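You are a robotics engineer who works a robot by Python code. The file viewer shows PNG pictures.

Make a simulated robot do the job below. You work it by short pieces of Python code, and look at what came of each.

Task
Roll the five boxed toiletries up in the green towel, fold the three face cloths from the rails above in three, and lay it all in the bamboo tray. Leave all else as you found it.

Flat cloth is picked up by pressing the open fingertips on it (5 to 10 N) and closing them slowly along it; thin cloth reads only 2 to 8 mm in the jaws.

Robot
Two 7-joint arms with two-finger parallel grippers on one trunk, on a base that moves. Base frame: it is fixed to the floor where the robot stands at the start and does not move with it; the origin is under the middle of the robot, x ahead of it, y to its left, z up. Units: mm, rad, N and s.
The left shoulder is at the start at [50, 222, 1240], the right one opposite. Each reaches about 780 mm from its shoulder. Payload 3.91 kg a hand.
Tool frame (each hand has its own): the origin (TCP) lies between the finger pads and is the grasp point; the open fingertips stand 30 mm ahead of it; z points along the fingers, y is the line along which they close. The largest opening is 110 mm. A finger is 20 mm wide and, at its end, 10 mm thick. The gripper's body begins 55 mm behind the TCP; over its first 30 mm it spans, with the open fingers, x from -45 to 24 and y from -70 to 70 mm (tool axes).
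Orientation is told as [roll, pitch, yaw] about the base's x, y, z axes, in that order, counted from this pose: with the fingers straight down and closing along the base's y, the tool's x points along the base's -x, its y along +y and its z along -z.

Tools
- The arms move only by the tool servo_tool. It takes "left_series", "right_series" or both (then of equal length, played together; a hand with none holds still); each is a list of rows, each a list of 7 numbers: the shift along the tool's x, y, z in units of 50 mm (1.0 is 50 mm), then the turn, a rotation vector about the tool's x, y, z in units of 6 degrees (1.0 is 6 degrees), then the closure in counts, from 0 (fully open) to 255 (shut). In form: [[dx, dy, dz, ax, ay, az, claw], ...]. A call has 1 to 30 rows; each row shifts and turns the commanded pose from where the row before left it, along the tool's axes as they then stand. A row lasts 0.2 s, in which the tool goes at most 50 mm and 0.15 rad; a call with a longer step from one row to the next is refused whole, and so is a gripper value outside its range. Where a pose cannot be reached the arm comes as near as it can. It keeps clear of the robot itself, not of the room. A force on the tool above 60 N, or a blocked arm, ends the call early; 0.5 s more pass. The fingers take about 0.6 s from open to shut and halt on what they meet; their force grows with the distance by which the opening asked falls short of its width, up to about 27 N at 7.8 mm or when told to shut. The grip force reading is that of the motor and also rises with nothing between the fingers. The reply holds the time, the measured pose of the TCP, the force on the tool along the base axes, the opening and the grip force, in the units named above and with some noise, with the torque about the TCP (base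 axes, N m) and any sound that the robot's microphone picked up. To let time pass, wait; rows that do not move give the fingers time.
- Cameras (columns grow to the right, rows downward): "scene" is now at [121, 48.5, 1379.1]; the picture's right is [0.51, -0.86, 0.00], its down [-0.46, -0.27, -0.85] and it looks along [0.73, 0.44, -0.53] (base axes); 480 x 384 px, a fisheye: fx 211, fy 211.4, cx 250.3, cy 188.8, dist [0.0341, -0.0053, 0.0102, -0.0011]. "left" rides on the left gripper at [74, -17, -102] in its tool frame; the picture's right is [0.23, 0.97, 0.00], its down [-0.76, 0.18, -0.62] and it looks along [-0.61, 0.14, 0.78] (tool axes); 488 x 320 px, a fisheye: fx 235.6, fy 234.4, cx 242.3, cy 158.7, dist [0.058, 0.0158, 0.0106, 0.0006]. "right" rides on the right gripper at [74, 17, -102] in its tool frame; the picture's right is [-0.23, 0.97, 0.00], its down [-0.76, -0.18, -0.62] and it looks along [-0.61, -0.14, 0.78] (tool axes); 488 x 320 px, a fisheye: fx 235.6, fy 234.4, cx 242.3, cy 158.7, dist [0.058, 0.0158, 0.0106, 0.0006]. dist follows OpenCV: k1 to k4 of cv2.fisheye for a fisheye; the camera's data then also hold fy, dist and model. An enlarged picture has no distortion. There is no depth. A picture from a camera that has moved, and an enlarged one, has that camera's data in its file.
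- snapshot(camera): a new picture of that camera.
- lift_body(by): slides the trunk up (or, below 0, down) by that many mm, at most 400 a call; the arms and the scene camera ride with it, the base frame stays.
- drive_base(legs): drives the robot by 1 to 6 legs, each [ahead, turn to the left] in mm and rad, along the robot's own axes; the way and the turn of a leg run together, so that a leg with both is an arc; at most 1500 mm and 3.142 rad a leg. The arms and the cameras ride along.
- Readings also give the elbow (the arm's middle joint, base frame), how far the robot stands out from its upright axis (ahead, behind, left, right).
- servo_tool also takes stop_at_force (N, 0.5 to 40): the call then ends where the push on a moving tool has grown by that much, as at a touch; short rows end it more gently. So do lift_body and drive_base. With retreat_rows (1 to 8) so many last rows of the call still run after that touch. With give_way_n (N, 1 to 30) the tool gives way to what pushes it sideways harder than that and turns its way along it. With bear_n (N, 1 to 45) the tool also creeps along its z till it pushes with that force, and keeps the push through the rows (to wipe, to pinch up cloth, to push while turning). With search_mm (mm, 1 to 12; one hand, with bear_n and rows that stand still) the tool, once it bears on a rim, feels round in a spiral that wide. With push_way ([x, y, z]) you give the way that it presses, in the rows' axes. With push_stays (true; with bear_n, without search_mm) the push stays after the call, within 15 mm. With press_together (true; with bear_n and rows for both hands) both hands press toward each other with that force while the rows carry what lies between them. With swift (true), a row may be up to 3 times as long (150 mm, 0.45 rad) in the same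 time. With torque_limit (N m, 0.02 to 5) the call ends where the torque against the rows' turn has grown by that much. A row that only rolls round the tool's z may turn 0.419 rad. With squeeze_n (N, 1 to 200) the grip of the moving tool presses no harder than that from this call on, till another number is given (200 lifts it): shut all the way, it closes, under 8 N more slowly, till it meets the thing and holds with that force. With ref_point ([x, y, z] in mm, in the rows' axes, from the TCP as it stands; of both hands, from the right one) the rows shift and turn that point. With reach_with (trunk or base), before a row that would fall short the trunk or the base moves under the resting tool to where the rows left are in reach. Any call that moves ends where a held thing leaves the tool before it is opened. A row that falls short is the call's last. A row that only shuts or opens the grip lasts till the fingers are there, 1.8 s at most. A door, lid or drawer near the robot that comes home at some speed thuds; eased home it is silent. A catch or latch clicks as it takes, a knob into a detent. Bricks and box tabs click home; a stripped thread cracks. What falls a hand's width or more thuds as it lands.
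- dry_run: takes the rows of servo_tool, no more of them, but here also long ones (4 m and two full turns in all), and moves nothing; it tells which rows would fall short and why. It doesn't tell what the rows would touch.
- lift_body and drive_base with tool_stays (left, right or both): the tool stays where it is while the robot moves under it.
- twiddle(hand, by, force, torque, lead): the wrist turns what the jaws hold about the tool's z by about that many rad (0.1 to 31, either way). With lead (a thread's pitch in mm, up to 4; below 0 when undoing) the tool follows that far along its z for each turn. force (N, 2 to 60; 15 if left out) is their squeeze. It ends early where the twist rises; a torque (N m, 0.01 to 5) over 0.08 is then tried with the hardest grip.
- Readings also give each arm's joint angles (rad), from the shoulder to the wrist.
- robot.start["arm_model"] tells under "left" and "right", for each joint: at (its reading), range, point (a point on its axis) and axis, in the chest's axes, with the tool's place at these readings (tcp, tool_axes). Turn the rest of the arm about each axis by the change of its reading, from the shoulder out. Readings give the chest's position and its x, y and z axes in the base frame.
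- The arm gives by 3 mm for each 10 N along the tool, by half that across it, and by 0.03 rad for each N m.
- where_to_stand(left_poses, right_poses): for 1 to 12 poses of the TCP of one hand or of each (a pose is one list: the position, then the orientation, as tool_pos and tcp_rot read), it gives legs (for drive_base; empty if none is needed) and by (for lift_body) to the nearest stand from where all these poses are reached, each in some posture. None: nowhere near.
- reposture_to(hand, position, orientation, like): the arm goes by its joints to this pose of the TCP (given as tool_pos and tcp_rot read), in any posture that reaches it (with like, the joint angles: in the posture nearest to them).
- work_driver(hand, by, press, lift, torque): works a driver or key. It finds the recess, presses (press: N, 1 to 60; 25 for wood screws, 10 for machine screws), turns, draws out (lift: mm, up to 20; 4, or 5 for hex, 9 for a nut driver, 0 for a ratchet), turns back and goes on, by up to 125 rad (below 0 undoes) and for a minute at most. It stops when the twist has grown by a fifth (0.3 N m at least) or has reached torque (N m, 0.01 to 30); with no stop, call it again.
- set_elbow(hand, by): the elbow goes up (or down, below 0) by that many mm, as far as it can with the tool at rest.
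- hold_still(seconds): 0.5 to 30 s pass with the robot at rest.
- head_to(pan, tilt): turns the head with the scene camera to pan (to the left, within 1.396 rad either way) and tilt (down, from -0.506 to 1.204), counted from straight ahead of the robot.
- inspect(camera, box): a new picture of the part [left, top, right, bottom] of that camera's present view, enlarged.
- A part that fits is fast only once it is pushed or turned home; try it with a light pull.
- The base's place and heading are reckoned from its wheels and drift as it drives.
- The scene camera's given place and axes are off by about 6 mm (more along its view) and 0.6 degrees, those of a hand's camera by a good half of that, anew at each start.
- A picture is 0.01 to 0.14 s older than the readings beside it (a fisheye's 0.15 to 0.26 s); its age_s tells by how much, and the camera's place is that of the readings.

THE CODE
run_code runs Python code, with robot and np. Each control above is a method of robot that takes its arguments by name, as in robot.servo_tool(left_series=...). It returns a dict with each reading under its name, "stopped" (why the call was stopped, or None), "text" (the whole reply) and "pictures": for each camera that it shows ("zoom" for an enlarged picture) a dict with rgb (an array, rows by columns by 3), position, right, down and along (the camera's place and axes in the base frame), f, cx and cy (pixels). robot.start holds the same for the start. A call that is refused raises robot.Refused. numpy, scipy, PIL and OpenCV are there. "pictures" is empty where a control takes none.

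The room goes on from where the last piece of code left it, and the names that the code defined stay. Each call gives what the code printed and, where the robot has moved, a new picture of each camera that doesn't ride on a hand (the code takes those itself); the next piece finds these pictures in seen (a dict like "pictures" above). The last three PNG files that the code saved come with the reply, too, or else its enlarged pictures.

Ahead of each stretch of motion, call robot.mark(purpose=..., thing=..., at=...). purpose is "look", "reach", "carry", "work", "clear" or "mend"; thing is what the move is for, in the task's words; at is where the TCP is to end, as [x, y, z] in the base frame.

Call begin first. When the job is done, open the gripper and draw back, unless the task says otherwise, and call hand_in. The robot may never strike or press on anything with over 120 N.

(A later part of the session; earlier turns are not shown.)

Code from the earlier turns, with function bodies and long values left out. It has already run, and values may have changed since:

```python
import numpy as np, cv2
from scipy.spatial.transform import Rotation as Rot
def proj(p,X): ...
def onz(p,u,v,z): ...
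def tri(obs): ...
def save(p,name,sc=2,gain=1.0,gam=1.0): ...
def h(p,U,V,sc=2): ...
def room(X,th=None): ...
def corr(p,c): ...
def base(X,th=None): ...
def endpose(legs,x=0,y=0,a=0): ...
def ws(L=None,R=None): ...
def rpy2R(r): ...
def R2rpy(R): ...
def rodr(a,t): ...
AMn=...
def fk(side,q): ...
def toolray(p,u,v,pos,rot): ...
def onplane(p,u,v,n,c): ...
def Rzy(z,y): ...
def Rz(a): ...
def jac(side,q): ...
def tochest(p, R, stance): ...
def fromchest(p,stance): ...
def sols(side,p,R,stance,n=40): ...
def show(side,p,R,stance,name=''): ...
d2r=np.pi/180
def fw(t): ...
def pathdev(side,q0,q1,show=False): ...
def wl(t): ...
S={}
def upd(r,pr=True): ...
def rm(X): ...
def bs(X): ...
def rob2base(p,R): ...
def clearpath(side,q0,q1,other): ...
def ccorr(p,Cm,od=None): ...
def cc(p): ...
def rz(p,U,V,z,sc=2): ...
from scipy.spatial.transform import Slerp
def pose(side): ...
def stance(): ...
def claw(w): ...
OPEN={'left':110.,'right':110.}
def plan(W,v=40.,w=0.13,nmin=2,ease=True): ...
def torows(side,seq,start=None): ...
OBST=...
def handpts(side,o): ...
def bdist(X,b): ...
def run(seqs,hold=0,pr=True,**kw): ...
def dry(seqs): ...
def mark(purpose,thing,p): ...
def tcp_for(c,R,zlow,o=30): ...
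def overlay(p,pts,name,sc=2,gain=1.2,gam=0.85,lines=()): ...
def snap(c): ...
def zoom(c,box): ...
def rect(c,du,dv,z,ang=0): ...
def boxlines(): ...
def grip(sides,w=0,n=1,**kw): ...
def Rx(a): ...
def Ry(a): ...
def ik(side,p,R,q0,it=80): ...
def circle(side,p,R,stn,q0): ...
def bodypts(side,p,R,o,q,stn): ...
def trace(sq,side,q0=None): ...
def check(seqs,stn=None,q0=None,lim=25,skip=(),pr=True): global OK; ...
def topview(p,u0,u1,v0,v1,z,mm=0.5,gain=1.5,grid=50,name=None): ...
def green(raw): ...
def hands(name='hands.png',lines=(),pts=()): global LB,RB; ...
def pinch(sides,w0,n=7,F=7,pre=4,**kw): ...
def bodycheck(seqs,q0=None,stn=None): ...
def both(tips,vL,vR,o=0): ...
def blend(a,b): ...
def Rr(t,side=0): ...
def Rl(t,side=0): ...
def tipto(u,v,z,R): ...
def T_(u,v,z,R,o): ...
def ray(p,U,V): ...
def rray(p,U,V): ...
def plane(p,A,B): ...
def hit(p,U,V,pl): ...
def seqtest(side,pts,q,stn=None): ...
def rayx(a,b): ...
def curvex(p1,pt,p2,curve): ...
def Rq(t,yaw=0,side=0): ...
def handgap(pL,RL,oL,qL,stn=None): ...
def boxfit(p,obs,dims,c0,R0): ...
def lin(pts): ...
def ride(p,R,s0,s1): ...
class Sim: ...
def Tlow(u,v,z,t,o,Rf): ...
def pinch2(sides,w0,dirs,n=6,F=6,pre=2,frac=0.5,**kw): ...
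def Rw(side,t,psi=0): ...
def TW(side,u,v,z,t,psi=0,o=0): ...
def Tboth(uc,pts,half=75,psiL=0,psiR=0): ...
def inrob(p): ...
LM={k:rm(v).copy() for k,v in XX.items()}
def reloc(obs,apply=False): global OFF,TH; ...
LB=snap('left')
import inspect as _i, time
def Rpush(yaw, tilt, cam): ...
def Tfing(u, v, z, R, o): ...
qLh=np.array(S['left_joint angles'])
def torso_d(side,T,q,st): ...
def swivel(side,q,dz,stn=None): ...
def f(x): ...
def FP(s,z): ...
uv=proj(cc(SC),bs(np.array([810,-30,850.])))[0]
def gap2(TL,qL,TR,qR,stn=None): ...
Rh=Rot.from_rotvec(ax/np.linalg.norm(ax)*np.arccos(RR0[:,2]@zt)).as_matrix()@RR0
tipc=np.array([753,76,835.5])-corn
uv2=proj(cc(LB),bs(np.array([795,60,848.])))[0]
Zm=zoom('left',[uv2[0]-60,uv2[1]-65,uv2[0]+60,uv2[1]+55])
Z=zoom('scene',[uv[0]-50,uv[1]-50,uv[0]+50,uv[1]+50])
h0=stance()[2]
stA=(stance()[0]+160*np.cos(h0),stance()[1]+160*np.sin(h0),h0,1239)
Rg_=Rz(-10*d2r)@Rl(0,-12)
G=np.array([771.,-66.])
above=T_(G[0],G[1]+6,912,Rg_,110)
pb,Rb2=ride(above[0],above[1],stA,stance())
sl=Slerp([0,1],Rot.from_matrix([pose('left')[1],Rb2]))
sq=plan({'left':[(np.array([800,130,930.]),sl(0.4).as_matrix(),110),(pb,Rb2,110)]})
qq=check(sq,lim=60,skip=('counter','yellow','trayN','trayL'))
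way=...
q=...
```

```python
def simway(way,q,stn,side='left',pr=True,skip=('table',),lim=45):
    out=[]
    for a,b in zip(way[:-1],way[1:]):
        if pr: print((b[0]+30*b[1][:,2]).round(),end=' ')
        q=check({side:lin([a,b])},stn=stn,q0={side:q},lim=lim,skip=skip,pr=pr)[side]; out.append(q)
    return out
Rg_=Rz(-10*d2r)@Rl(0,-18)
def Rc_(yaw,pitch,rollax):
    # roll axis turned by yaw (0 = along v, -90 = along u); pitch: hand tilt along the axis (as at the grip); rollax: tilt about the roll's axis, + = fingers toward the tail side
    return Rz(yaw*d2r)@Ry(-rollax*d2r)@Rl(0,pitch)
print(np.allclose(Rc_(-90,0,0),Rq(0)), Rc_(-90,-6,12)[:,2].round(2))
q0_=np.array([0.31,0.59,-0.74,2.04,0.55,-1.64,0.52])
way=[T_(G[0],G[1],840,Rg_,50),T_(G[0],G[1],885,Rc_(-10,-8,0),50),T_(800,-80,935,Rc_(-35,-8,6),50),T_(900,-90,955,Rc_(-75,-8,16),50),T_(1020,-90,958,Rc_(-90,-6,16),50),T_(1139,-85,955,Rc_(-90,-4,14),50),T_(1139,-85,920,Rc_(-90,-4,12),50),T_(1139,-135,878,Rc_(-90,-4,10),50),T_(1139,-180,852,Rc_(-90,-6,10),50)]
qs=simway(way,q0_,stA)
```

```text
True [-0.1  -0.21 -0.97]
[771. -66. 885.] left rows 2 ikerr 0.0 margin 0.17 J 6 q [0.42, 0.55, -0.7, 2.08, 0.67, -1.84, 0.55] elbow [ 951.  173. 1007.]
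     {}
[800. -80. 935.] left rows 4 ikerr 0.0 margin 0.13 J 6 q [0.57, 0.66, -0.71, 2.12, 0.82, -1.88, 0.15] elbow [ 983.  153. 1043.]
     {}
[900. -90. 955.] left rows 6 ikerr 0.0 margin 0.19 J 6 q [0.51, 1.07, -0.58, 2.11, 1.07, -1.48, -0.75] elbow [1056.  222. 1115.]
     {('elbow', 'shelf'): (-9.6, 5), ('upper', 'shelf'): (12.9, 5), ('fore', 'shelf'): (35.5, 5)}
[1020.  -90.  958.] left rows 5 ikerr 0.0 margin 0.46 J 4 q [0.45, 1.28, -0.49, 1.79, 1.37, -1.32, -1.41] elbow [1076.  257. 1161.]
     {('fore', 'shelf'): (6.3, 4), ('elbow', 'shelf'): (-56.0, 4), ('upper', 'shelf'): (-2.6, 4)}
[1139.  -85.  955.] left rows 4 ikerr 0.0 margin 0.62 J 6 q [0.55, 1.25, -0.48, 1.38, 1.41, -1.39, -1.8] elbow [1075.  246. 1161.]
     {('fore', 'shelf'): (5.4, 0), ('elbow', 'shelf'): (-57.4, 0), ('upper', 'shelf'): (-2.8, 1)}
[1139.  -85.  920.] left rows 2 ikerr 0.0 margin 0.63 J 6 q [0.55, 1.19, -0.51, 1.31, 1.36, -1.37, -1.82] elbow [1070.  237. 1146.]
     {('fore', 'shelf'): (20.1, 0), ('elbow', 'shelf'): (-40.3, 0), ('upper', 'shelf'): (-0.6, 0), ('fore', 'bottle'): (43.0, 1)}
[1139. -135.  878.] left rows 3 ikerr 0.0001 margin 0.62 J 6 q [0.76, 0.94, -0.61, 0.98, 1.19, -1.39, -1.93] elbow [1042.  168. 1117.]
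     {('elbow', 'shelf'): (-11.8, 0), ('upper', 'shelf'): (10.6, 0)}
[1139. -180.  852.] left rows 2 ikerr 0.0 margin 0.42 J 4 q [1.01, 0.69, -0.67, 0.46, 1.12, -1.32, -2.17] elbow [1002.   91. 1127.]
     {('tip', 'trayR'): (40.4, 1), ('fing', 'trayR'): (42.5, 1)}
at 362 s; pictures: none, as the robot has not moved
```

```python
for dz0 in (0,-25):
    qs_=q0_ if dz0==0 else swivel('left',q0_,dz0,stA)
    way=[T_(G[0],G[1],840,Rg_,50),T_(G[0],G[1],885,Rc_(-10,-8,0),50),T_(780,-90,930,Rc_(-35,-8,6),50),T_(820,-110,950,Rc_(-85,-8,20),50)]
    print('== dz0',dz0,qs_.round(2)); qs=simway(way,qs_,stA)
    for dz in (-60,):
        q=swivel('left',qs[-1],dz,stA); print('-- swivel',dz,q.round(2),fromchest(fk('left',q)[2][3],stA).round())
        way2=[way[-1],T_(900,-100,957,Rc_(-90,-8,20),50),T_(1020,-90,958,Rc_(-90,-6,18),50),T_(1139,-85,955,Rc_(-90,-4,14),50),T_(1139,-85,920,Rc_(-90,-4,12),50),T_(1139,-135,878,Rc_(-90,-4,10),50),T_(1139,-180,852,Rc_(-90,-6,10),50)]
        simway(way2,q,stA)
```

```text
== dz0 0 [ 0.31  0.59 -0.74  2.04  0.55 -1.64  0.52]
[771. -66. 885.] left rows 2 ikerr 0.0 margin 0.17 J 6 q [0.42, 0.55, -0.7, 2.08, 0.67, -1.84, 0.55] elbow [ 951.  173. 1007.]
     {}
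[780. -90. 930.] left rows 4 ikerr 0.0 margin 0.12 J 6 q [0.6, 0.59, -0.76, 2.08, 0.78, -1.88, 0.17] elbow [ 967.  138. 1038.]
     {}
[ 820. -110.  950.] left rows 7 ikerr 0.0 margin 0.17 J 6 q [0.63, 0.89, -0.77, 2.14, 0.93, -1.5, -0.74] elbow [1030.  178. 1088.]
     {('elbow', 'shelf'): (42.0, 6), ('upper', 'shelf'): (40.2, 6)}
-- swivel -60 [ 0.41  0.67 -0.46  2.14  0.78 -1.71 -0.92] [ 983.  186. 1028.]
[ 900. -100.  957.] left rows 3 ikerr 0.0 margin 0.33 J 6 q [0.31, 0.88, -0.25, 2.07, 1.01, -1.59, -1.18] elbow [1023.  228. 1060.]
     {('elbow', 'shelf'): (34.7, 2), ('upper', 'shelf'): (35.5, 2)}
[1020.  -90.  958.] left rows 4 ikerr 0.0 margin 0.44 J 6 q [0.22, 1.05, -0.08, 1.82, 1.18, -1.52, -1.49] elbow [1050.  258. 1097.]
     {('fore', 'shelf'): (14.3, 3), ('elbow', 'shelf'): (-8.0, 3), ('upper', 'shelf'): (13.4, 3)}
[1139.  -85.  955.] left rows 4 ikerr 0.0001 margin 0.45 J 6 q [0.42, 1.09, -0.14, 1.38, 1.2, -1.56, -1.85] elbow [1059.  236. 1118.]
     {('fore', 'shelf'): (13.1, 0), ('elbow', 'shelf'): (-22.7, 2), ('upper', 'shelf'): (8.5, 2)}
[1139.  -85.  920.] left rows 2 ikerr 0.0 margin 0.47 J 6 q [0.42, 1.04, -0.19, 1.31, 1.16, -1.52, -1.87] elbow [1053.  230. 1107.]
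     {('fore', 'shelf'): (30.7, 0), ('elbow', 'shelf'): (-15.4, 0), ('upper', 'shelf'): (10.8, 0), ('fore', 'bottle'): (44.4, 1)}
[1139. -135.  878.] left rows 3 ikerr 0.0 margin 0.49 J 6 q [0.69, 0.85, -0.35, 0.98, 1.0, -1.48, -1.98] elbow [1028.  163. 1095.]
     {('elbow', 'shelf'): (10.6, 0), ('upper', 'shelf'): (22.1, 0)}
[1139. -180.  852.] left rows 2 ikerr 0.0 margin 0.42 J 4 q [0.98, 0.65, -0.44, 0.46, 0.92, -1.36, -2.19] elbow [ 995.   88. 1119.]
     {('tip', 'trayR'): (40.4, 1), ('fing', 'trayR'): (42.5, 1)}
== dz0 -25 [ 0.19  0.46 -0.57  2.04  0.43 -1.72  0.37]
[771. -66. 885.] left rows 2 ikerr 0.0001 margin 0.1 J 6 q [0.34, 0.46, -0.6, 2.08, 0.58, -1.91, 0.45] elbow [928. 182. 989.]
     {('elbow', 'yellow'): (30.4, 0)}
[780. -90. 930.] left rows 4 ikerr 0.0 margin 0.1 J 6 q [0.58, 0.57, -0.73, 2.08, 0.76, -1.91, 0.15] elbow [ 961.  140. 1032.]
     {}
[ 820. -110.  950.] left rows 7 ikerr 0.0 margin 0.15 J 6 q [0.6, 0.88, -0.74, 2.14, 0.92, -1.52, -0.75] elbow [1026.  179. 1082.]
     {('elbow', 'shelf'): (44.9, 6), ('upper', 'shelf'): (42.2, 6)}
-- swivel -60 [ 0.4   0.64 -0.43  2.14  0.76 -1.73 -0.94] [ 976.  186. 1022.]
[ 900. -100.  957.] left rows 3 ikerr 0.0 margin 0.31 J 6 q [0.29, 0.84, -0.22, 2.07, 0.99, -1.63, -1.2] elbow [1017.  227. 1052.]
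     {('elbow', 'shelf'): (43.0, 2), ('upper', 'shelf'): (40.9, 2)}
[1020.  -90.  958.] left rows 4 ikerr 0.0 margin 0.4 J 6 q [0.22, 1.01, -0.04, 1.82, 1.15, -1.56, -1.5] elbow [1045.  255. 1088.]
     {('elbow', 'shelf'): (1.2, 3), ('upper', 'shelf'): (17.0, 3), ('fore', 'shelf'): (20.0, 3)}
[1139.  -85.  955.] left rows 4 ikerr 0.0001 margin 0.42 J 6 q [0.41, 1.06, -0.1, 1.38, 1.17, -1.58, -1.85] elbow [1057.  234. 1113.]
     {('fore', 'shelf'): (18.1, 0), ('elbow', 'shelf'): (-16.2, 3), ('upper', 'shelf'): (10.6, 3)}
[1139.  -85.  920.] left rows 2 ikerr 0.0 margin 0.44 J 6 q [0.41, 1.02, -0.15, 1.31, 1.13, -1.54, -1.88] elbow [1050.  228. 1102.]
     {('fore', 'shelf'): (33.4, 0), ('elbow', 'shelf'): (-10.1, 0), ('upper', 'shelf'): (12.8, 0)}
[1139. -135.  878.] left rows 3 ikerr 0.0 margin 0.47 J 6 q [0.68, 0.84, -0.32, 0.98, 0.98, -1.49, -1.99] elbow [1026.  162. 1092.]
     {('elbow', 'shelf'): (14.4, 0), ('upper', 'shelf'): (23.9, 0)}
[1139. -180.  852.] left rows 2 ikerr 0.0 margin 0.42 J 4 q [0.98, 0.65, -0.42, 0.46, 0.89, -1.36, -2.2] elbow [ 995.   88. 1118.]
     {('tip', 'trayR'): (40.4, 1), ('fing', 'trayR'): (42.5, 1)}
at 362 s; pictures: none, as the robot has not moved
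```

```python
def carry_sim(st,q,dz=0,pr=False,UT=1120):
    way=[T_(G[0],G[1]+6,912,Rg_,110),T_(G[0],G[1],840,Rg_,50),T_(G[0],G[1],885,Rc_(-10,-8,0),50),T_(790,-85,930,Rc_(-35,-8,6),50),T_(860,-105,953,Rc_(-80,-8,20),50)]
    way2=[way[-1],T_(990,-100,957,Rc_(-90,-6,20),50),T_(UT,-90,953,Rc_(-90,-4,16),50),T_(UT,-90,920,Rc_(-90,-4,14),50),T_(UT,-140,878,Rc_(-90,-4,12),50),T_(UT,-185,852,Rc_(-90,-6,10),50)]
    dmin={}; mg=9; em=0; lo,hi=AMn['left']['rng'].T; j6=0
    for k,w in enumerate((way,way2)):
        if k==1 and dz: q=swivel('left',q,dz,st)
        for T in lin(w):
            q,e=ik('left',*tochest(T[0],T[1],st),q); em=max(em,e); mg=min(mg,np.minimum(q-lo,hi-q).min())
            for n,X,r_ in bodypts('left',*T,q,st):
                for o in('shelf','yellow','bottle','pink','rail','trayL'):
                    d=bdist(X,OBST[o])-r_; dmin[o]=min(dmin.get(o,999),round(d))
    return dmin,round(mg,2),round(em,4),q.round(2).tolist()
for hd in (-1.4,-1.57,-1.7):
    for cz in (1239,1170,1120):
        st=(565,268,hd,cz); q=ik('left',*tochest(*T_(G[0],G[1]+6,912,Rg_,110)[:2],st),np.array([0.41,0.58,-0.67,2.2,0.67,-1.86,0.58]))[0]
        for dz in (0,-50): print(hd,cz,dz,carry_sim(st,q,dz))
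```

```text
-1.4 1239 0 ({'shelf': -58, 'yellow': 54, 'bottle': 48, 'pink': 34, 'rail': 75, 'trayL': 104}, np.float64(0.12), np.float64(0.0001), [0.9, 0.77, -0.7, 0.73, 1.17, -1.33, -2.0])
-1.4 1239 -50 ({'shelf': -40, 'yellow': 54, 'bottle': 46, 'pink': 34, 'rail': 75, 'trayL': 104}, np.float64(0.12), np.float64(0.0001), [0.85, 0.72, -0.48, 0.73, 0.99, -1.39, -2.03])
-1.4 1170 0 ({'shelf': -54, 'yellow': 17, 'bottle': 35, 'pink': 34, 'rail': 75, 'trayL': 64}, np.float64(0.1), np.float64(0.0001), [1.0, 0.9, -0.82, 0.9, 1.28, -1.44, -1.88])
-1.4 1170 -50 ({'shelf': -15, 'yellow': 17, 'bottle': 36, 'pink': 34, 'rail': 75, 'trayL': 64}, np.float64(0.1), np.float64(0.0001), [0.91, 0.82, -0.55, 0.9, 1.08, -1.53, -1.92])
-1.4 1120 0 ({'shelf': -14, 'yellow': 18, 'bottle': 29, 'pink': 34, 'rail': 75, 'trayL': 47}, np.float64(0.1), np.float64(0.0001), [1.12, 0.95, -0.9, 0.97, 1.34, -1.51, -1.84])
-1.4 1120 -50 ({'shelf': 17, 'yellow': 18, 'bottle': 32, 'pink': 34, 'rail': 75, 'trayL': 47}, np.float64(0.1), np.float64(0.0001), [0.99, 0.87, -0.58, 0.97, 1.12, -1.62, -1.87])
-1.57 1239 0 ({'shelf': 9, 'yellow': 74, 'bottle': 54, 'pink': 34, 'rail': 75, 'trayL': 109}, np.float64(0.14), np.float64(0.0001), [0.58, 1.05, -0.52, 0.96, 1.3, -1.29, -1.92])
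-1.57 1239 -50 ({'shelf': -59, 'yellow': 74, 'bottle': 51, 'pink': 34, 'rail': 75, 'trayL': 109}, np.float64(0.14), np.float64(0.0), [0.55, 1.02, -0.42, 0.96, 1.24, -1.33, -1.93])
-1.57 1170 0 ({'shelf': -10, 'yellow': 26, 'bottle': 40, 'pink': 34, 'rail': 75, 'trayL': 60}, np.float64(0.02), np.float64(0.0001), [0.68, 1.18, -0.6, 1.1, 1.4, -1.39, -1.83])
-1.57 1170 -50 ({'shelf': -11, 'yellow': 26, 'bottle': 39, 'pink': 34, 'rail': 75, 'trayL': 60}, np.float64(0.02), np.float64(0.0007), [-1.06, 2.2, 0.04, 1.1, 2.8, -0.79, -2.21])
-1.57 1120 0 ({'shelf': -57, 'yellow': 35, 'bottle': 34, 'pink': 34, 'rail': 75, 'trayL': 47}, np.float64(0.01), np.float64(0.0364), [0.86, 1.27, -0.76, 1.15, 1.48, -1.45, -1.79])
-1.57 1120 -50 ({'shelf': 26, 'yellow': 35, 'bottle': 34, 'pink': 34, 'rail': 75, 'trayL': 47}, np.float64(0.01), np.float64(0.0364), [0.68, 1.18, -0.43, 1.15, 1.32, -1.56, -1.8])
-1.7 1239 0 ({'shelf': 63, 'yellow': 102, 'bottle': 75, 'pink': 34, 'rail': 75, 'trayL': 127}, np.float64(0.01), np.float64(0.1109), [-1.14, 2.03, 0.01, 1.07, -0.23, 0.67, 0.79])
-1.7 1239 -50 ({'shelf': 63, 'yellow': 102, 'bottle': 75, 'pink': 34, 'rail': 75, 'trayL': 127}, np.float64(0.05), np.float64(0.0001), [0.49, 1.36, -0.85, 1.07, 1.74, -1.04, -1.9])
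-1.7 1170 0 ({'shelf': 32, 'yellow': 41, 'bottle': 48, 'pink': 34, 'rail': 75, 'trayL': 68}, np.float64(0.01), np.float64(0.1226), [0.11, 1.39, -0.22, 1.2, 1.59, -1.26, -1.82])
-1.7 1170 -50 ({'shelf': 37, 'yellow': 41, 'bottle': 53, 'pink': 34, 'rail': 75, 'trayL': 68}, np.float64(0.01), np.float64(0.1226), [0.06, 1.26, 0.04, 1.2, 1.38, -1.41, -1.83])
-1.7 1120 0 ({'shelf': -18, 'yellow': 41, 'bottle': 50, 'pink': 34, 'rail': 75, 'trayL': 45}, np.float64(0.01), np.float64(0.1806), [0.72, 1.55, -0.89, 1.25, 1.75, -1.26, -1.8])
-1.7 1120 -50 ({'shelf': -50, 'yellow': 41, 'bottle': 47, 'pink': 34, 'rail': 75, 'trayL': 45}, np.float64(0.01), np.float64(0.1806), [0.99, 1.56, -1.16, 1.25, 1.76, -1.25, -1.8])
at 362 s; pictures: none, as the robot has not moved
```

```python
def walk(way,q,st,side='left',obs=('shelf','yellow','bottle','pink','cream','rail','trayL'),pr=True):
    lo,hi=AMn[side]['rng'].T
    for a,b in zip(way[:-1],way[1:]):
        dmin={}; mg=9; em=0
        for T in lin([a,b]):
            q,e=ik(side,*tochest(T[0],T[1],st),q); em=max(em,e); m=np.minimum(q-lo,hi-q)
            if m.min()<mg: mg=m.min(); jm=m.argmin()+1
            for n,X,r_ in bodypts(side,*T,q,st):
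                for o in obs:
                    d=bdist(X,OBST[o])-r_
                    if d<70: dmin[o]=min(dmin.get(o,(999,)),(round(d),n))
        if pr: print('  ',(b[0]+30*b[1][:,2]).round(),'m',round(mg,2),'J',jm,'e',round(em,3),q.round(2).tolist(),fromchest(fk(side,q)[2][3],st).round(),dmin)
    return q
UT=1120
for hd,cz in((-1.48,1239),(-1.52,1239)):
    st=(565,270,hd,cz); q=ik('left',*tochest(*T_(G[0],G[1]+6,912,Rg_,110)[:2],st),np.array([0.41,0.58,-0.67,2.2,0.67,-1.86,0.58]))[0]; print(hd,cz,q.round(2))
    way=[T_(G[0],G[1]+6,912,Rg_,110),T_(G[0],G[1],840,Rg_,50),T_(G[0],G[1],885,Rc_(-10,-8,0),50),T_(790,-100,925,Rc_(-35,-8,6),50),T_(860,-150,948,Rc_(-75,-8,20),50)]
    q=walk(way,q,st); q=swivel('left',q,-85,st); print('  swivel',q.round(2),fromchest(fk('left',q)[2][3],st).round())
    way2=[way[-1],T_(990,-135,955,Rc_(-90,-6,22),50),T_(UT,-105,950,Rc_(-90,-4,20),50),T_(UT,-105,918,Rc_(-90,-4,17),50),T_(UT,-150,878,Rc_(-90,-4,12),50),T_(UT,-190,852,Rc_(-90,-6,8),50)]
    walk(way2,q,st)
```

```text
-1.48 1239 [ 0.24  0.72 -0.59  2.35  0.6  -1.74  0.66]
   [771. -66. 840.] m 0.21 J 4 e 0.0 [0.14, 0.71, -0.67, 2.18, 0.46, -1.51, 0.61] [ 978.  210. 1009.] {'yellow': (62, 'elbow')}
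   [771. -66. 885.] m 0.17 J 6 e 0.0 [0.32, 0.63, -0.64, 2.17, 0.67, -1.84, 0.61] [ 965.  162. 1010.] {'yellow': (62, 'elbow')}
   [ 790. -100.  925.] m 0.15 J 6 e 0.0 [0.52, 0.7, -0.68, 2.14, 0.8, -1.85, 0.2] [ 983.  127. 1042.] {}
   [ 860. -150.  948.] m 0.21 J 6 e 0.0 [0.55, 0.98, -0.65, 2.08, 0.93, -1.47, -0.64] [1040.  157. 1098.] {'shelf': (47, 'upper'), 'pink': (62, 'bar')}
  swivel [ 0.31  0.62 -0.23  2.08  0.68 -1.77 -0.92] [ 969.  162. 1013.]
   [ 990. -135.  955.] m 0.28 J 6 e 0.0 [0.13, 0.89, 0.09, 1.88, 1.02, -1.58, -1.47] [1026.  217. 1057.] {'pink': (66, 'bar'), 'shelf': (38, 'upper')}
   [1120. -105.  950.] m 0.45 J 6 e 0.0 [0.05, 1.02, 0.28, 1.55, 1.14, -1.53, -1.82] [1048.  237. 1088.] {'shelf': (5, 'elbow'), 'bottle': (53, 'fore')}
   [1120. -105.  918.] m 0.49 J 6 e 0.0 [0.09, 0.99, 0.19, 1.49, 1.11, -1.5, -1.84] [1044.  229. 1082.] {'shelf': (8, 'elbow'), 'bottle': (53, 'fore')}
   [1120. -150.  878.] m 0.51 J 6 e 0.0 [0.44, 0.89, -0.11, 1.18, 0.98, -1.5, -1.9] [1029.  164. 1077.] {'shelf': (25, 'elbow'), 'bottle': (66, 'fore'), 'pink': (61, 'bar')}
   [1120. -190.  852.] m 0.51 J 6 e 0.0 [0.76, 0.75, -0.27, 0.75, 0.88, -1.47, -2.05] [1003.   92. 1091.] {'pink': (29, 'bar'), 'rail': (65, 'wrist')}
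-1.52 1239 [ 0.19  0.76 -0.55  2.39  0.61 -1.73  0.69]
   [771. -66. 840.] m 0.18 J 4 e 0.0 [0.09, 0.74, -0.63, 2.21, 0.46, -1.49, 0.64] [ 984.  205. 1014.] {'yellow': (67, 'elbow')}
   [771. -66. 885.] m 0.18 J 6 e 0.0 [0.28, 0.68, -0.6, 2.2, 0.68, -1.82, 0.64] [ 971.  158. 1014.] {'yellow': (66, 'elbow')}
   [ 790. -100.  925.] m 0.16 J 6 e 0.0 [0.48, 0.75, -0.64, 2.17, 0.81, -1.84, 0.22] [ 988.  123. 1045.] {}
   [ 860. -150.  948.] m 0.22 J 6 e 0.0 [0.49, 1.04, -0.6, 2.11, 0.94, -1.45, -0.62] [1045.  155. 1106.] {'shelf': (49, 'upper'), 'pink': (62, 'bar')}
  swivel [ 0.26  0.7  -0.2   2.11  0.72 -1.74 -0.88] [ 981.  162. 1021.]
   [ 990. -135.  955.] m 0.32 J 6 e 0.0 [0.02, 0.95, 0.17, 1.91, 1.07, -1.53, -1.44] [1034.  221. 1069.] {'pink': (66, 'bar'), 'shelf': (28, 'elbow')}
   [1120. -105.  950.] m 0.49 J 6 e 0.0 [-0.09, 1.05, 0.39, 1.58, 1.19, -1.49, -1.81] [1051.  240. 1096.] {'shelf': (-4, 'elbow'), 'bottle': (52, 'fore')}
   [1120. -105.  918.] m 0.53 J 6 e 0.0 [-0.05, 1.04, 0.28, 1.51, 1.16, -1.46, -1.83] [1049.  232. 1092.] {'shelf': (-1, 'elbow'), 'bottle': (52, 'fore')}
   [1120. -150.  878.] m 0.54 J 6 e 0.0 [0.35, 0.96, -0.08, 1.21, 1.05, -1.46, -1.88] [1036.  167. 1084.] {'shelf': (15, 'elbow'), 'bottle': (62, 'fore'), 'pink': (61, 'bar')}
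   [1120. -190.  852.] m 0.53 J 6 e 0.0 [0.69, 0.82, -0.26, 0.81, 0.94, -1.46, -2.02] [1010.   96. 1091.] {'pink': (29, 'bar'), 'shelf': (68, 'upper'), 'rail': (65, 'wrist')}
at 362 s; pictures: none, as the robot has not moved
```

```python
for hd in(-1.40,-1.46):
  for um in (920,960):
    st=(563,272,hd,1239); q=ik('left',*tochest(*T_(G[0],G[1]+6,912,Rg_,110)[:2],st),np.array([0.41,0.58,-0.67,2.2,0.67,-1.86,0.58]))[0]; print(hd,um,q.round(2))
    way=[T_(G[0],G[1]+6,912,Rg_,110),T_(G[0],G[1],840,Rg_,50),T_(G[0],G[1],885,Rc_(-10,-8,0),50),T_(790,-100,925,Rc_(-35,-8,6),50),T_(850,-150,945,Rc_(-72,-8,14),50),T_(um,-170,950,Rc_(-90,-8,20),50)]
    q=walk(way[:4],q,st,pr=False); q=walk(way[3:],q,st); q=swivel('left',q,-125,st); print('  swivel',q.round(2),fromchest(fk('left',q)[2][3],st).round())
    way2=[way[-1],T_(1040,-140,952,Rc_(-90,-6,21),50),T_(UT,-105,950,Rc_(-90,-4,20),50),T_(UT,-105,918,Rc_(-90,-4,17),50),T_(UT,-150,878,Rc_(-90,-4,12),50),T_(UT,-190,852,Rc_(-90,-6,8),50)]
    walk(way2,q,st)
```

```text
-1.4 920 [ 0.33  0.64 -0.66  2.29  0.59 -1.76  0.6 ]
   [ 850. -150.  945.] m 0.19 J 6 e 0.0 [0.71, 0.79, -0.75, 1.92, 0.95, -1.61, -0.65] [1016.  143. 1082.] {'pink': (52, 'bar'), 'cream': (59, 'bar'), 'shelf': (61, 'upper')}
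   [ 920. -170.  950.] m 0.48 J 6 e 0.0 [0.69, 0.95, -0.68, 1.78, 1.13, -1.39, -1.2] [1044.  174. 1107.] {'pink': (42, 'bar'), 'cream': (68, 'bar'), 'shelf': (34, 'upper')}
  swivel [ 0.47  0.12  0.22  1.78  0.3  -1.99 -1.86] [855. 118. 985.]
   [1040. -140.  952.] m 0.1 J 6 e 0.0 [0.42, 0.49, 0.27, 1.63, 0.63, -1.86, -1.9] [ 955.  163. 1010.] {'pink': (48, 'bar'), 'yellow': (52, 'elbow')}
   [1120. -105.  950.] m 0.16 J 6 e 0.0 [0.4, 0.63, 0.37, 1.49, 0.69, -1.82, -2.06] [ 987.  183. 1029.] {'yellow': (69, 'elbow')}
   [1120. -105.  918.] m 0.21 J 6 e 0.0 [0.4, 0.62, 0.33, 1.41, 0.65, -1.78, -2.08] [ 984.  182. 1026.] {}
   [1120. -150.  878.] m 0.27 J 6 e 0.0 [0.6, 0.57, 0.15, 1.08, 0.55, -1.66, -2.11] [ 979.  134. 1046.] {'pink': (61, 'bar')}
   [1120. -190.  852.] m 0.41 J 6 e 0.0 [0.91, 0.52, 0.01, 0.55, 0.46, -1.49, -2.2] [ 973.   72. 1097.] {'pink': (29, 'bar'), 'rail': (65, 'wrist')}
-1.4 960 [ 0.33  0.64 -0.66  2.29  0.59 -1.76  0.6 ]
   [ 850. -150.  945.] m 0.19 J 6 e 0.0 [0.71, 0.79, -0.75, 1.92, 0.95, -1.61, -0.65] [1016.  143. 1082.] {'pink': (52, 'bar'), 'cream': (59, 'bar'), 'shelf': (61, 'upper')}
   [ 960. -170.  950.] m 0.47 J 6 e 0.0 [0.68, 1.0, -0.64, 1.7, 1.19, -1.36, -1.32] [1051.  184. 1116.] {'pink': (42, 'bar'), 'shelf': (23, 'elbow')}
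  swivel [ 0.51  0.18  0.29  1.7   0.32 -1.97 -1.94] [874. 114. 993.]
   [1040. -140.  952.] m 0.1 J 6 e 0.0 [0.44, 0.45, 0.3, 1.63, 0.58, -1.88, -1.93] [ 946.  156. 1007.] {'pink': (52, 'car'), 'yellow': (57, 'elbow')}
   [1120. -105.  950.] m 0.13 J 6 e 0.0 [0.42, 0.59, 0.4, 1.49, 0.64, -1.85, -2.09] [ 981.  176. 1025.] {'yellow': (65, 'elbow')}
   [1120. -105.  918.] m 0.18 J 6 e 0.0 [0.41, 0.58, 0.36, 1.41, 0.6, -1.8, -2.11] [ 977.  176. 1022.] {}
   [1120. -150.  878.] m 0.25 J 6 e 0.0 [0.61, 0.55, 0.19, 1.08, 0.5, -1.67, -2.13] [ 974.  130. 1043.] {'pink': (61, 'bar')}
   [1120. -190.  852.] m 0.4 J 6 e 0.0 [0.91, 0.51, 0.06, 0.55, 0.42, -1.49, -2.21] [ 971.   70. 1096.] {'pink': (29, 'bar'), 'rail': (65, 'wrist')}
-1.46 920 [ 0.26  0.7  -0.61  2.33  0.6  -1.74  0.64]
   [ 850. -150.  945.] m 0.2 J 6 e 0.0 [0.64, 0.87, -0.68, 1.98, 0.97, -1.59, -0.62] [1023.  140. 1087.] {'pink': (52, 'bar'), 'cream': (59, 'bar'), 'shelf': (62, 'upper')}
   [ 920. -170.  950.] m 0.5 J 6 e 0.0 [0.59, 1.04, -0.6, 1.84, 1.16, -1.36, -1.17] [1051.  173. 1116.] {'pink': (42, 'bar'), 'cream': (68, 'bar'), 'shelf': (34, 'elbow')}
  swivel [ 0.38  0.39  0.11  1.84  0.59 -1.9  -1.62] [916. 140. 991.]
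   [1040. -140.  952.] m 0.12 J 6 e 0.0 [0.33, 0.57, 0.33, 1.68, 0.71, -1.84, -1.85] [ 966.  169. 1012.] {'pink': (48, 'bar'), 'yellow': (50, 'elbow')}
   [1120. -105.  950.] m 0.18 J 6 e 0.0 [0.29, 0.7, 0.44, 1.53, 0.77, -1.8, -2.03] [ 995.  189. 1031.] {'shelf': (67, 'upper')}
   [1120. -105.  918.] m 0.23 J 6 e 0.0 [0.28, 0.68, 0.4, 1.46, 0.73, -1.76, -2.04] [ 991.  188. 1027.] {'shelf': (68, 'upper')}
   [1120. -150.  878.] m 0.28 J 6 e 0.0 [0.5, 0.65, 0.19, 1.14, 0.63, -1.66, -2.07] [ 987.  138. 1043.] {'pink': (61, 'bar')}
   [1120. -190.  852.] m 0.4 J 6 e 0.0 [0.8, 0.6, 0.03, 0.69, 0.54, -1.53, -2.16] [ 978.   77. 1083.] {'pink': (29, 'bar'), 'rail': (65, 'wrist')}
-1.46 960 [ 0.26  0.7  -0.61  2.33  0.6  -1.74  0.64]
   [ 850. -150.  945.] m 0.2 J 6 e 0.0 [0.64, 0.87, -0.68, 1.98, 0.97, -1.59, -0.62] [1023.  140. 1087.] {'pink': (52, 'bar'), 'cream': (59, 'bar'), 'shelf': (62, 'upper')}
   [ 960. -170.  950.] m 0.49 J 6 e 0.0 [0.57, 1.1, -0.57, 1.75, 1.23, -1.32, -1.29] [1058.  184. 1127.] {'pink': (42, 'bar'), 'shelf': (20, 'elbow'), 'bottle': (68, 'elbow')}
  swivel [ 0.39  0.46  0.16  1.75  0.65 -1.87 -1.69] [ 937.  143. 1002.]
   [1040. -140.  952.] m 0.15 J 6 e 0.0 [0.32, 0.59, 0.31, 1.68, 0.73, -1.83, -1.84] [ 969.  171. 1013.] {'pink': (52, 'car'), 'yellow': (59, 'elbow')}
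   [1120. -105.  950.] m 0.19 J 6 e 0.0 [0.28, 0.71, 0.43, 1.53, 0.78, -1.79, -2.01] [ 998.  192. 1033.] {'shelf': (64, 'upper')}
   [1120. -105.  918.] m 0.24 J 6 e 0.0 [0.28, 0.7, 0.38, 1.46, 0.75, -1.75, -2.03] [ 994.  191. 1029.] {'shelf': (66, 'upper')}
   [1120. -150.  878.] m 0.29 J 6 e 0.0 [0.5, 0.66, 0.17, 1.14, 0.64, -1.65, -2.06] [ 989.  140. 1045.] {'pink': (61, 'bar')}
   [1120. -190.  852.] m 0.41 J 6 e 0.0 [0.8, 0.61, 0.02, 0.69, 0.56, -1.53, -2.16] [ 979.   78. 1083.] {'pink': (29, 'bar'), 'rail': (65, 'wrist')}
at 362 s; pictures: none, as the robot has not moved
```

```python
above=T_(G[0],G[1]+4,912,Rg_,110); pb,Rb2=ride(above[0],above[1],stA,stance())
sl=Slerp([0,1],Rot.from_matrix([pose('left')[1],Rb2]))
sq=plan({'left':[(np.array([800,130,930.]),sl(0.4).as_matrix(),110),(pb,Rb2,110)]}); qq=check(sq,lim=60,skip=('counter','yellow','trayN','trayL'))
if OK:
    mark('reach','rolled green towel',T_(G[0],G[1],840,Rg_,110)[0]); r=run(sq)
    if not r['stopped']:
        r=upd(robot.drive_base(legs=[[160,0]])); print(stance()); time.sleep(0.3); hands()
        SC=snap('scene'); overlay(SC,[LM[k] for k in('table NL','table NR','counter','rail','rail up','tray NR top','tray NL top','tray FR top','tray FL top')],'scene.png')
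        topview(LB,680,950,-230,60,855,mm=0.4,name='tv.png',gain=1.3)
```

```text
left rows 16 ikerr 0.0001 margin 0.16 J 4 q [0.3, 0.59, -0.61, 2.26, 0.57, -1.78, 0.54] elbow [ 930.  359. 1001.]
     {('tip', 'table'): (14.9, 0), ('fing', 'table'): (28.4, 0)}
t=365.6 stopped=None base=[157.4, 651.1, -0.782] chest z=1239.0
left: p=[745.41 104.82 940.6 ] z=[-0.05, -0.31, -0.95] y=[0.99, -0.17, 0.0] F=[-0.05  1.14 -1.9 ] open=109.9 gf=0.0 elbow=[ 938.  355. 1009.]
     q=[0.33, 0.62, -0.64, 2.26, 0.59, -1.76, 0.58]
right: p=[580.51 112.31 935.9 ] z=[0.64, -0.22, -0.73] y=[-0.22, 0.86, -0.46] F=[ 0.3   0.77 -1.1 ] open=45.1 gf=0.0 elbow=[232. 293. 960.]
     q=[0.09, 0.38, -0.68, 2.25, 0.52, -1.31, -0.91]
  | left joints allow a turn about the tool's z of: [4.014, -2.269] | stops so far: 2
   err {'left': [-0.1, 0.0, 0.3]}
t=367.2 stopped=None base=[265.6, 544.6, -0.788] chest z=1239.0
left: p=[771.21 -51.25 940.7 ] z=[-0.05, -0.31, -0.95] y=[0.99, -0.17, 0.0] F=[-0.77  0.3  -1.1 ] open=109.9 gf=0.0 elbow=[ 965.  200. 1009.]
     q=[0.33, 0.62, -0.64, 2.26, 0.59, -1.76, 0.58]
right: p=[606.26 -43.47 935.8 ] z=[0.64, -0.22, -0.73] y=[-0.22, 0.86, -0.46] F=[ 0.07 -1.28 -1.4 ] open=45.1 gf=0.0 elbow=[258. 138. 960.]
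     q=[0.09, 0.38, -0.68, 2.25, 0.52, -1.3, -0.91]
  | stops so far: 2
(np.float64(559.9682844005222), np.float64(279.3709824022272), np.float64(-1.4064826143902447), np.float64(1239.0))
at 367 s; pictures: scene, hands.png, scene.png, tv.png
```

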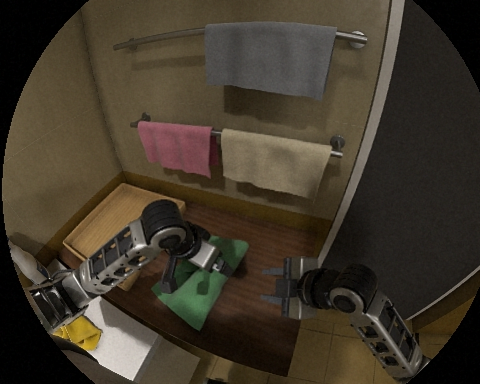

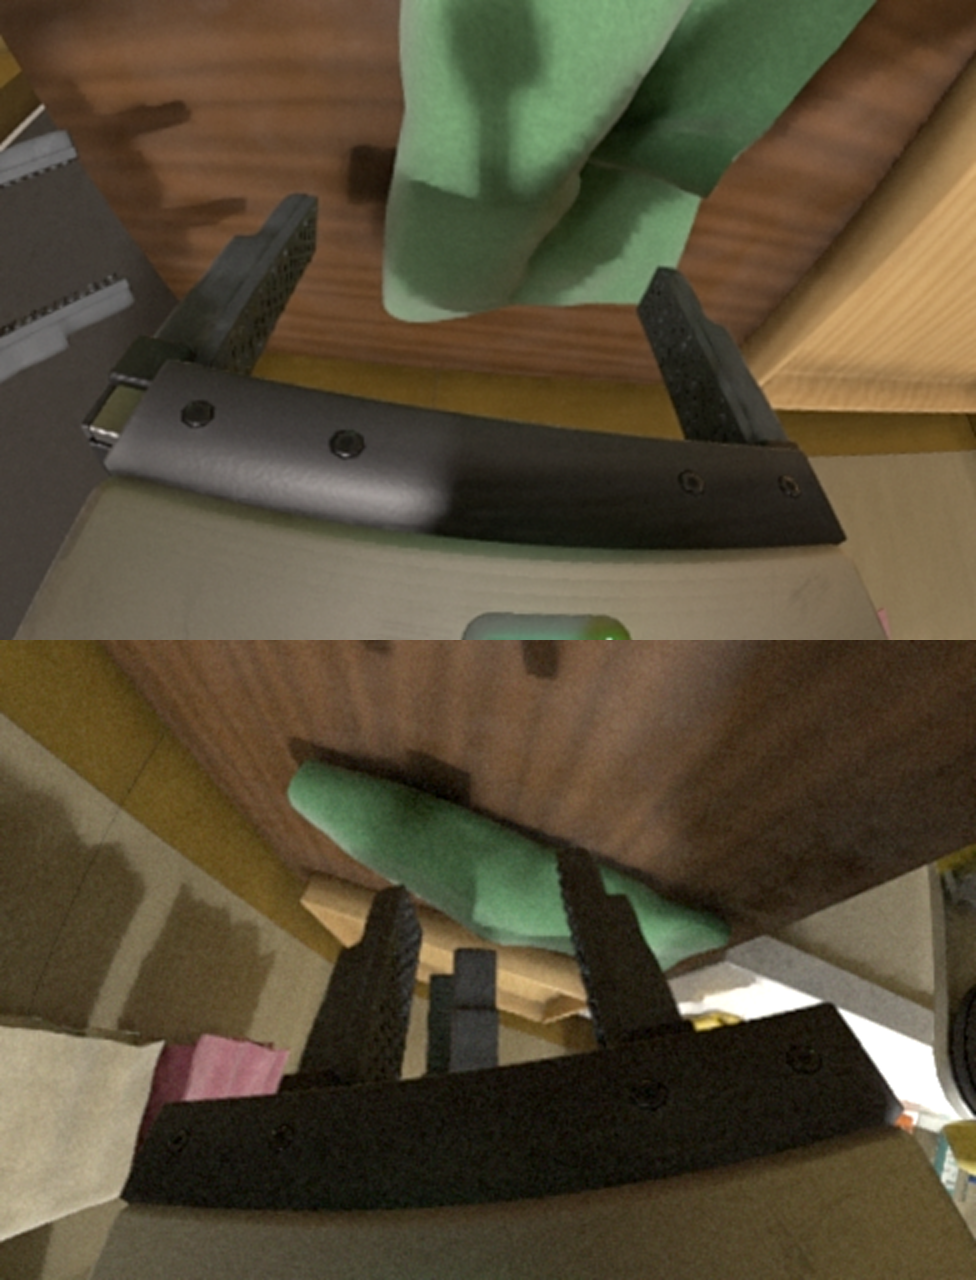

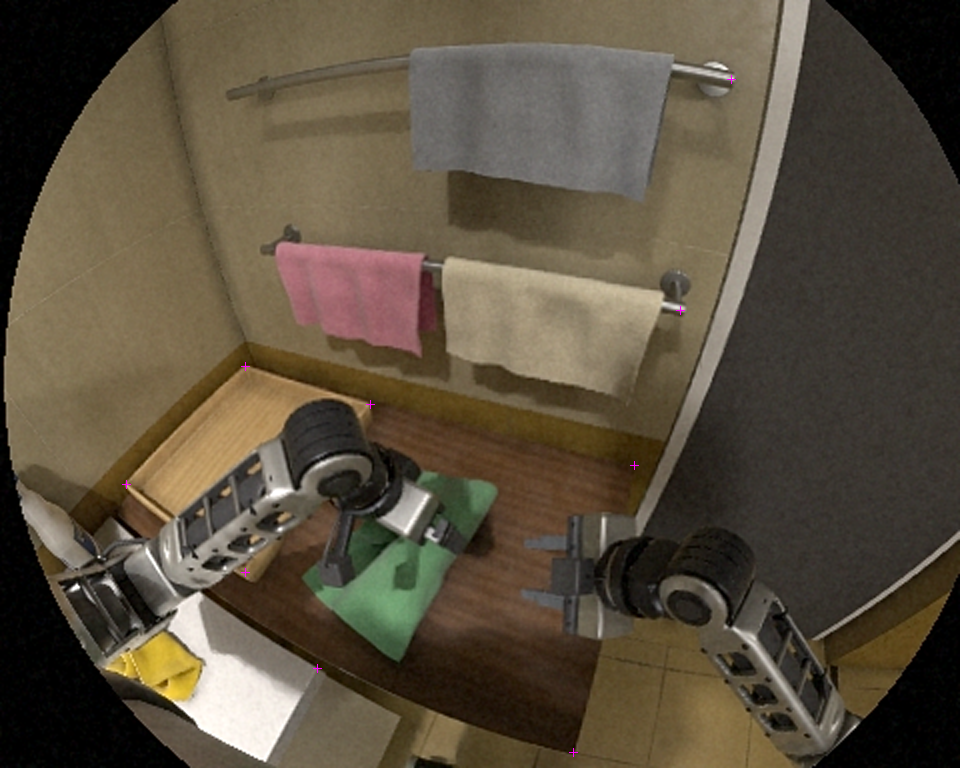

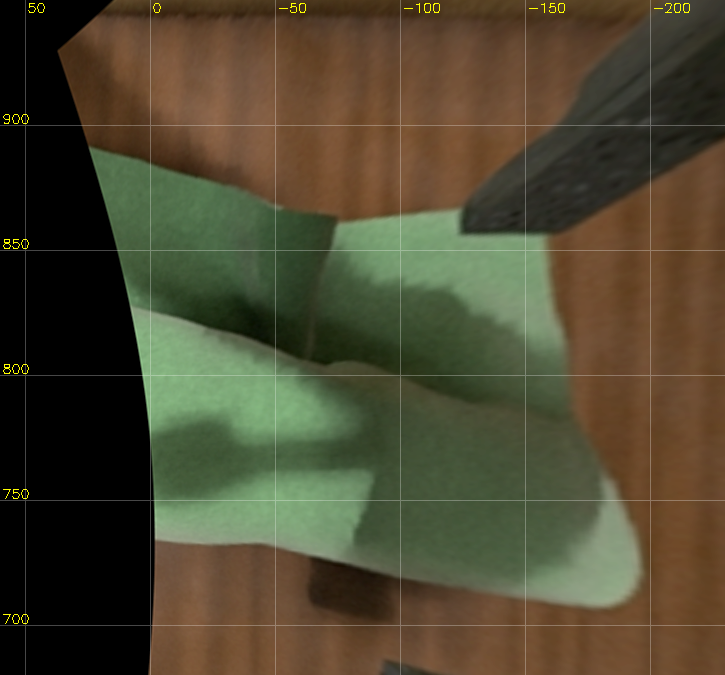

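```python
G=np.array([766.,-63.]); Rg_=Rz(-11*d2r)@Rl(0,-16)
sq=plan({'left':[T_(G[0],G[1]+2,880,Rg_,104),T_(G[0],G[1],841.5,Rg_,100)]},v=25); check(sq)
mark('reach','rolled green towel',sq['left'][-1][0]); r=run(sq,hold=0,pr=False)
rows=[[0,0,0,0,0,0,claw(w)] for w in (92,84,77,71,66,62)]
r=robot.servo_tool(left_series=rows,squeeze_n=7); OPEN['left']=62; upd(r); time.sleep(0.3); hands()
uv=proj(cc(snap('scene')),bs(np.array([790,0,850.])))[0]; Z=zoom('scene',[uv[0]-60,uv[1]-60,uv[0]+60,uv[1]+60]); overlay(Z,[],'z2.png',sc=2,gain=1.8)
```

```text
left rows 5 ikerr 0.0 margin 0.27 J 6 q [0.25, 0.61, -0.72, 2.09, 0.5, -1.57, 0.52] elbow [957. 216. 999.]
     {('tip', 'table'): (8.7, 4)}
t=371.8 stopped=None base=[266.1, 544.1, -0.788] chest z=1239.0
left: p=[767.53 -54.52 871.8 ] z=[-0.05, -0.27, -0.96] y=[0.98, -0.19, 0.0] F=[-0.51 -2.09  0.8 ] open=68.9 gf=4.7 elbow=[957. 215. 999.]
     q=[0.25, 0.61, -0.72, 2.1, 0.5, -1.58, 0.52]
right: p=[606.33 -43.89 935.8 ] z=[0.64, -0.22, -0.73] y=[-0.22, 0.86, -0.46] F=[-0.09 -1.16 -1.6 ] open=45.1 gf=0.1 elbow=[259. 137. 960.]
     q=[0.09, 0.38, -0.68, 2.25, 0.52, -1.3, -0.91]
  | left joints allow a turn about the tool's z of: [4.538, -2.269] | stops so far: 2
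at 372 s; pictures: scene, hands.png, z2.png
```

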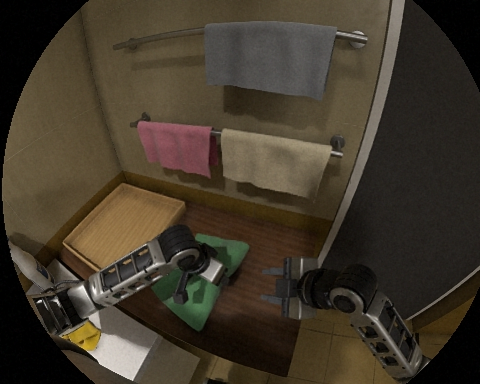

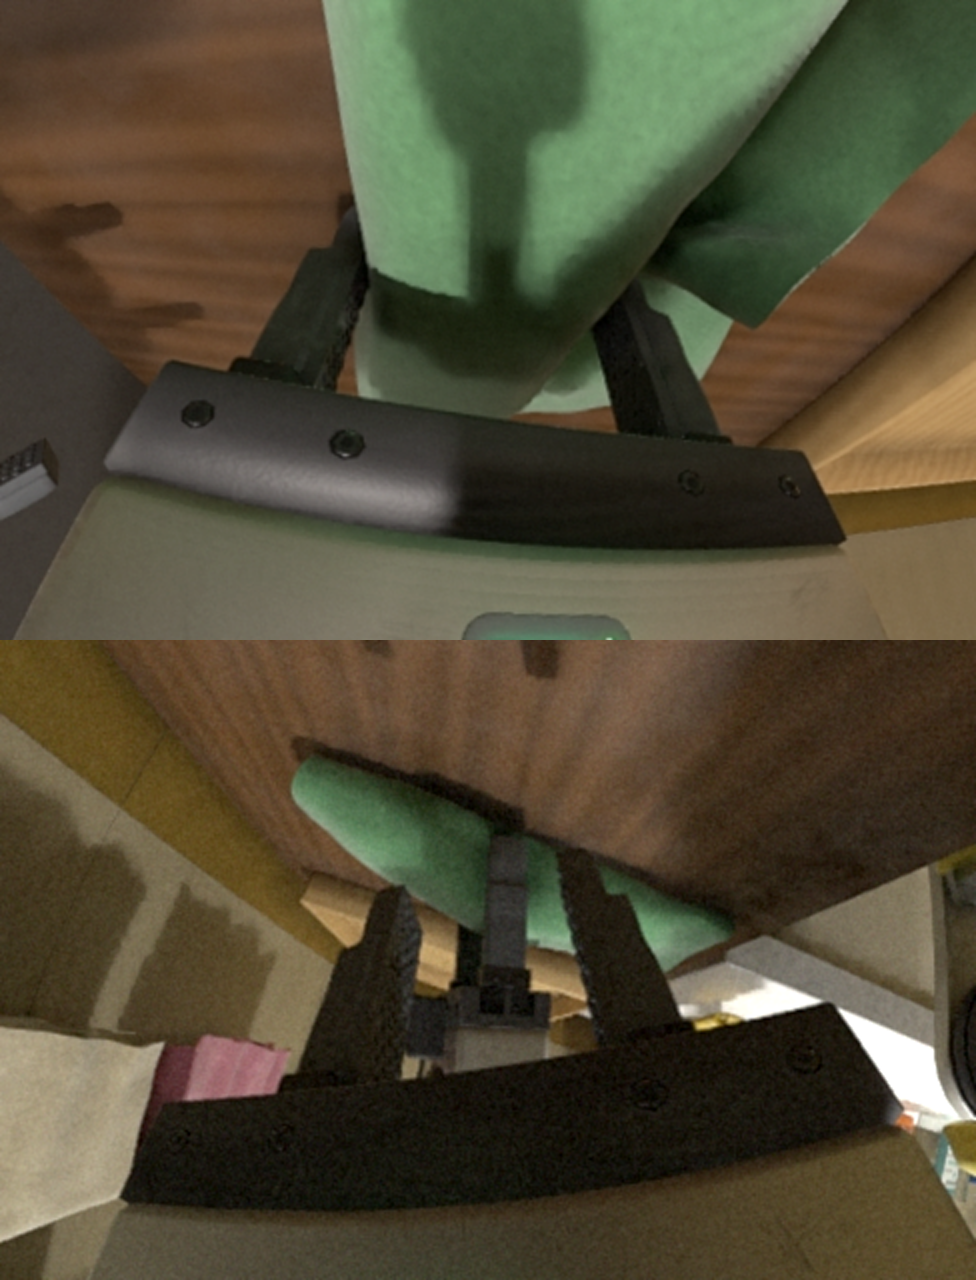

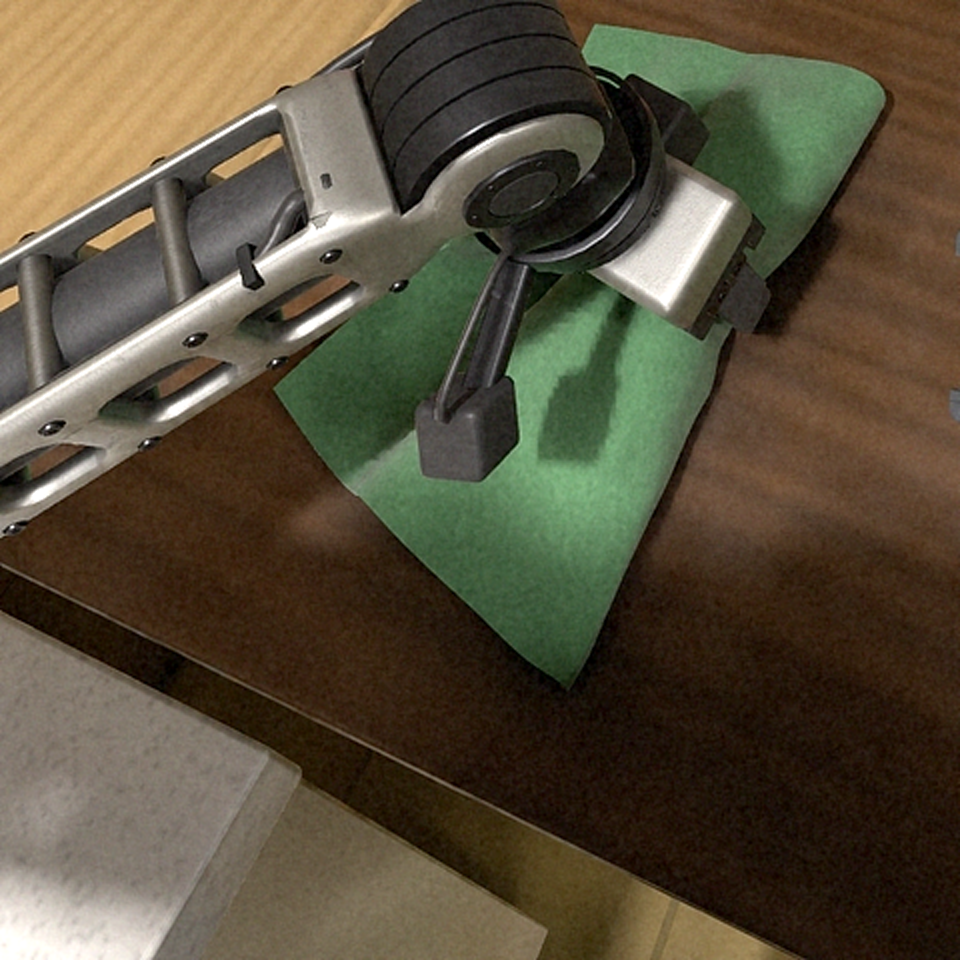

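```python
OPEN['left']=58
sq=plan({'left':[T_(G[0],G[1],866,Rc_(-11,-10,0),58)]},v=7,nmin=4); check(sq,pr=False)
mark('carry','rolled green towel',T_(1120,-190,852,Rc_(-90,-6,8),0)[0]); r=run(sq,hold=2); time.sleep(0.3); hands()
Z=zoom('scene',[uv[0]-60,uv[1]-60,uv[0]+60,uv[1]+60]); overlay(Z,[],'z2.png',sc=2,gain=1.8)
Zr=zoom('right',[130,20,390,200]); overlay(Zr,[],'z.png',sc=2,gain=2)
```

```text
t=373.5 stopped=stopped in row 7 (left hand): the held thing left the tool; the commanded pose is now the measured one base=[266.1, 544.1, -0.788] chest z=1239.0
left: p=[767.05 -57.25 894.6 ] z=[-0.04, -0.17, -0.98] y=[0.98, -0.19, -0.0] F=[ 1.05  0.61 -2.1 ] open=57.8 gf=1.1 elbow=[ 950.  190. 1001.]
     q=[0.35, 0.56, -0.7, 2.08, 0.6, -1.75, 0.52]
right: p=[606.41 -43.95 935.9 ] z=[0.64, -0.22, -0.73] y=[-0.22, 0.86, -0.46] F=[-0.25 -1.05 -1.2 ] open=45.1 gf=0.1 elbow=[259. 137. 960.]
     q=[0.09, 0.38, -0.68, 2.25, 0.52, -1.3, -0.91]
  | left joints allow a turn about the tool's z of: [4.014, -2.443] | stops so far: 2 | stopped in row 7 (left hand): the held thing left the tool; the commanded pose is now the measured one
   err {'left': [0.1, 0.6, -0.9]}
at 374 s; pictures: scene, hands.png, z2.png, z.png
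```

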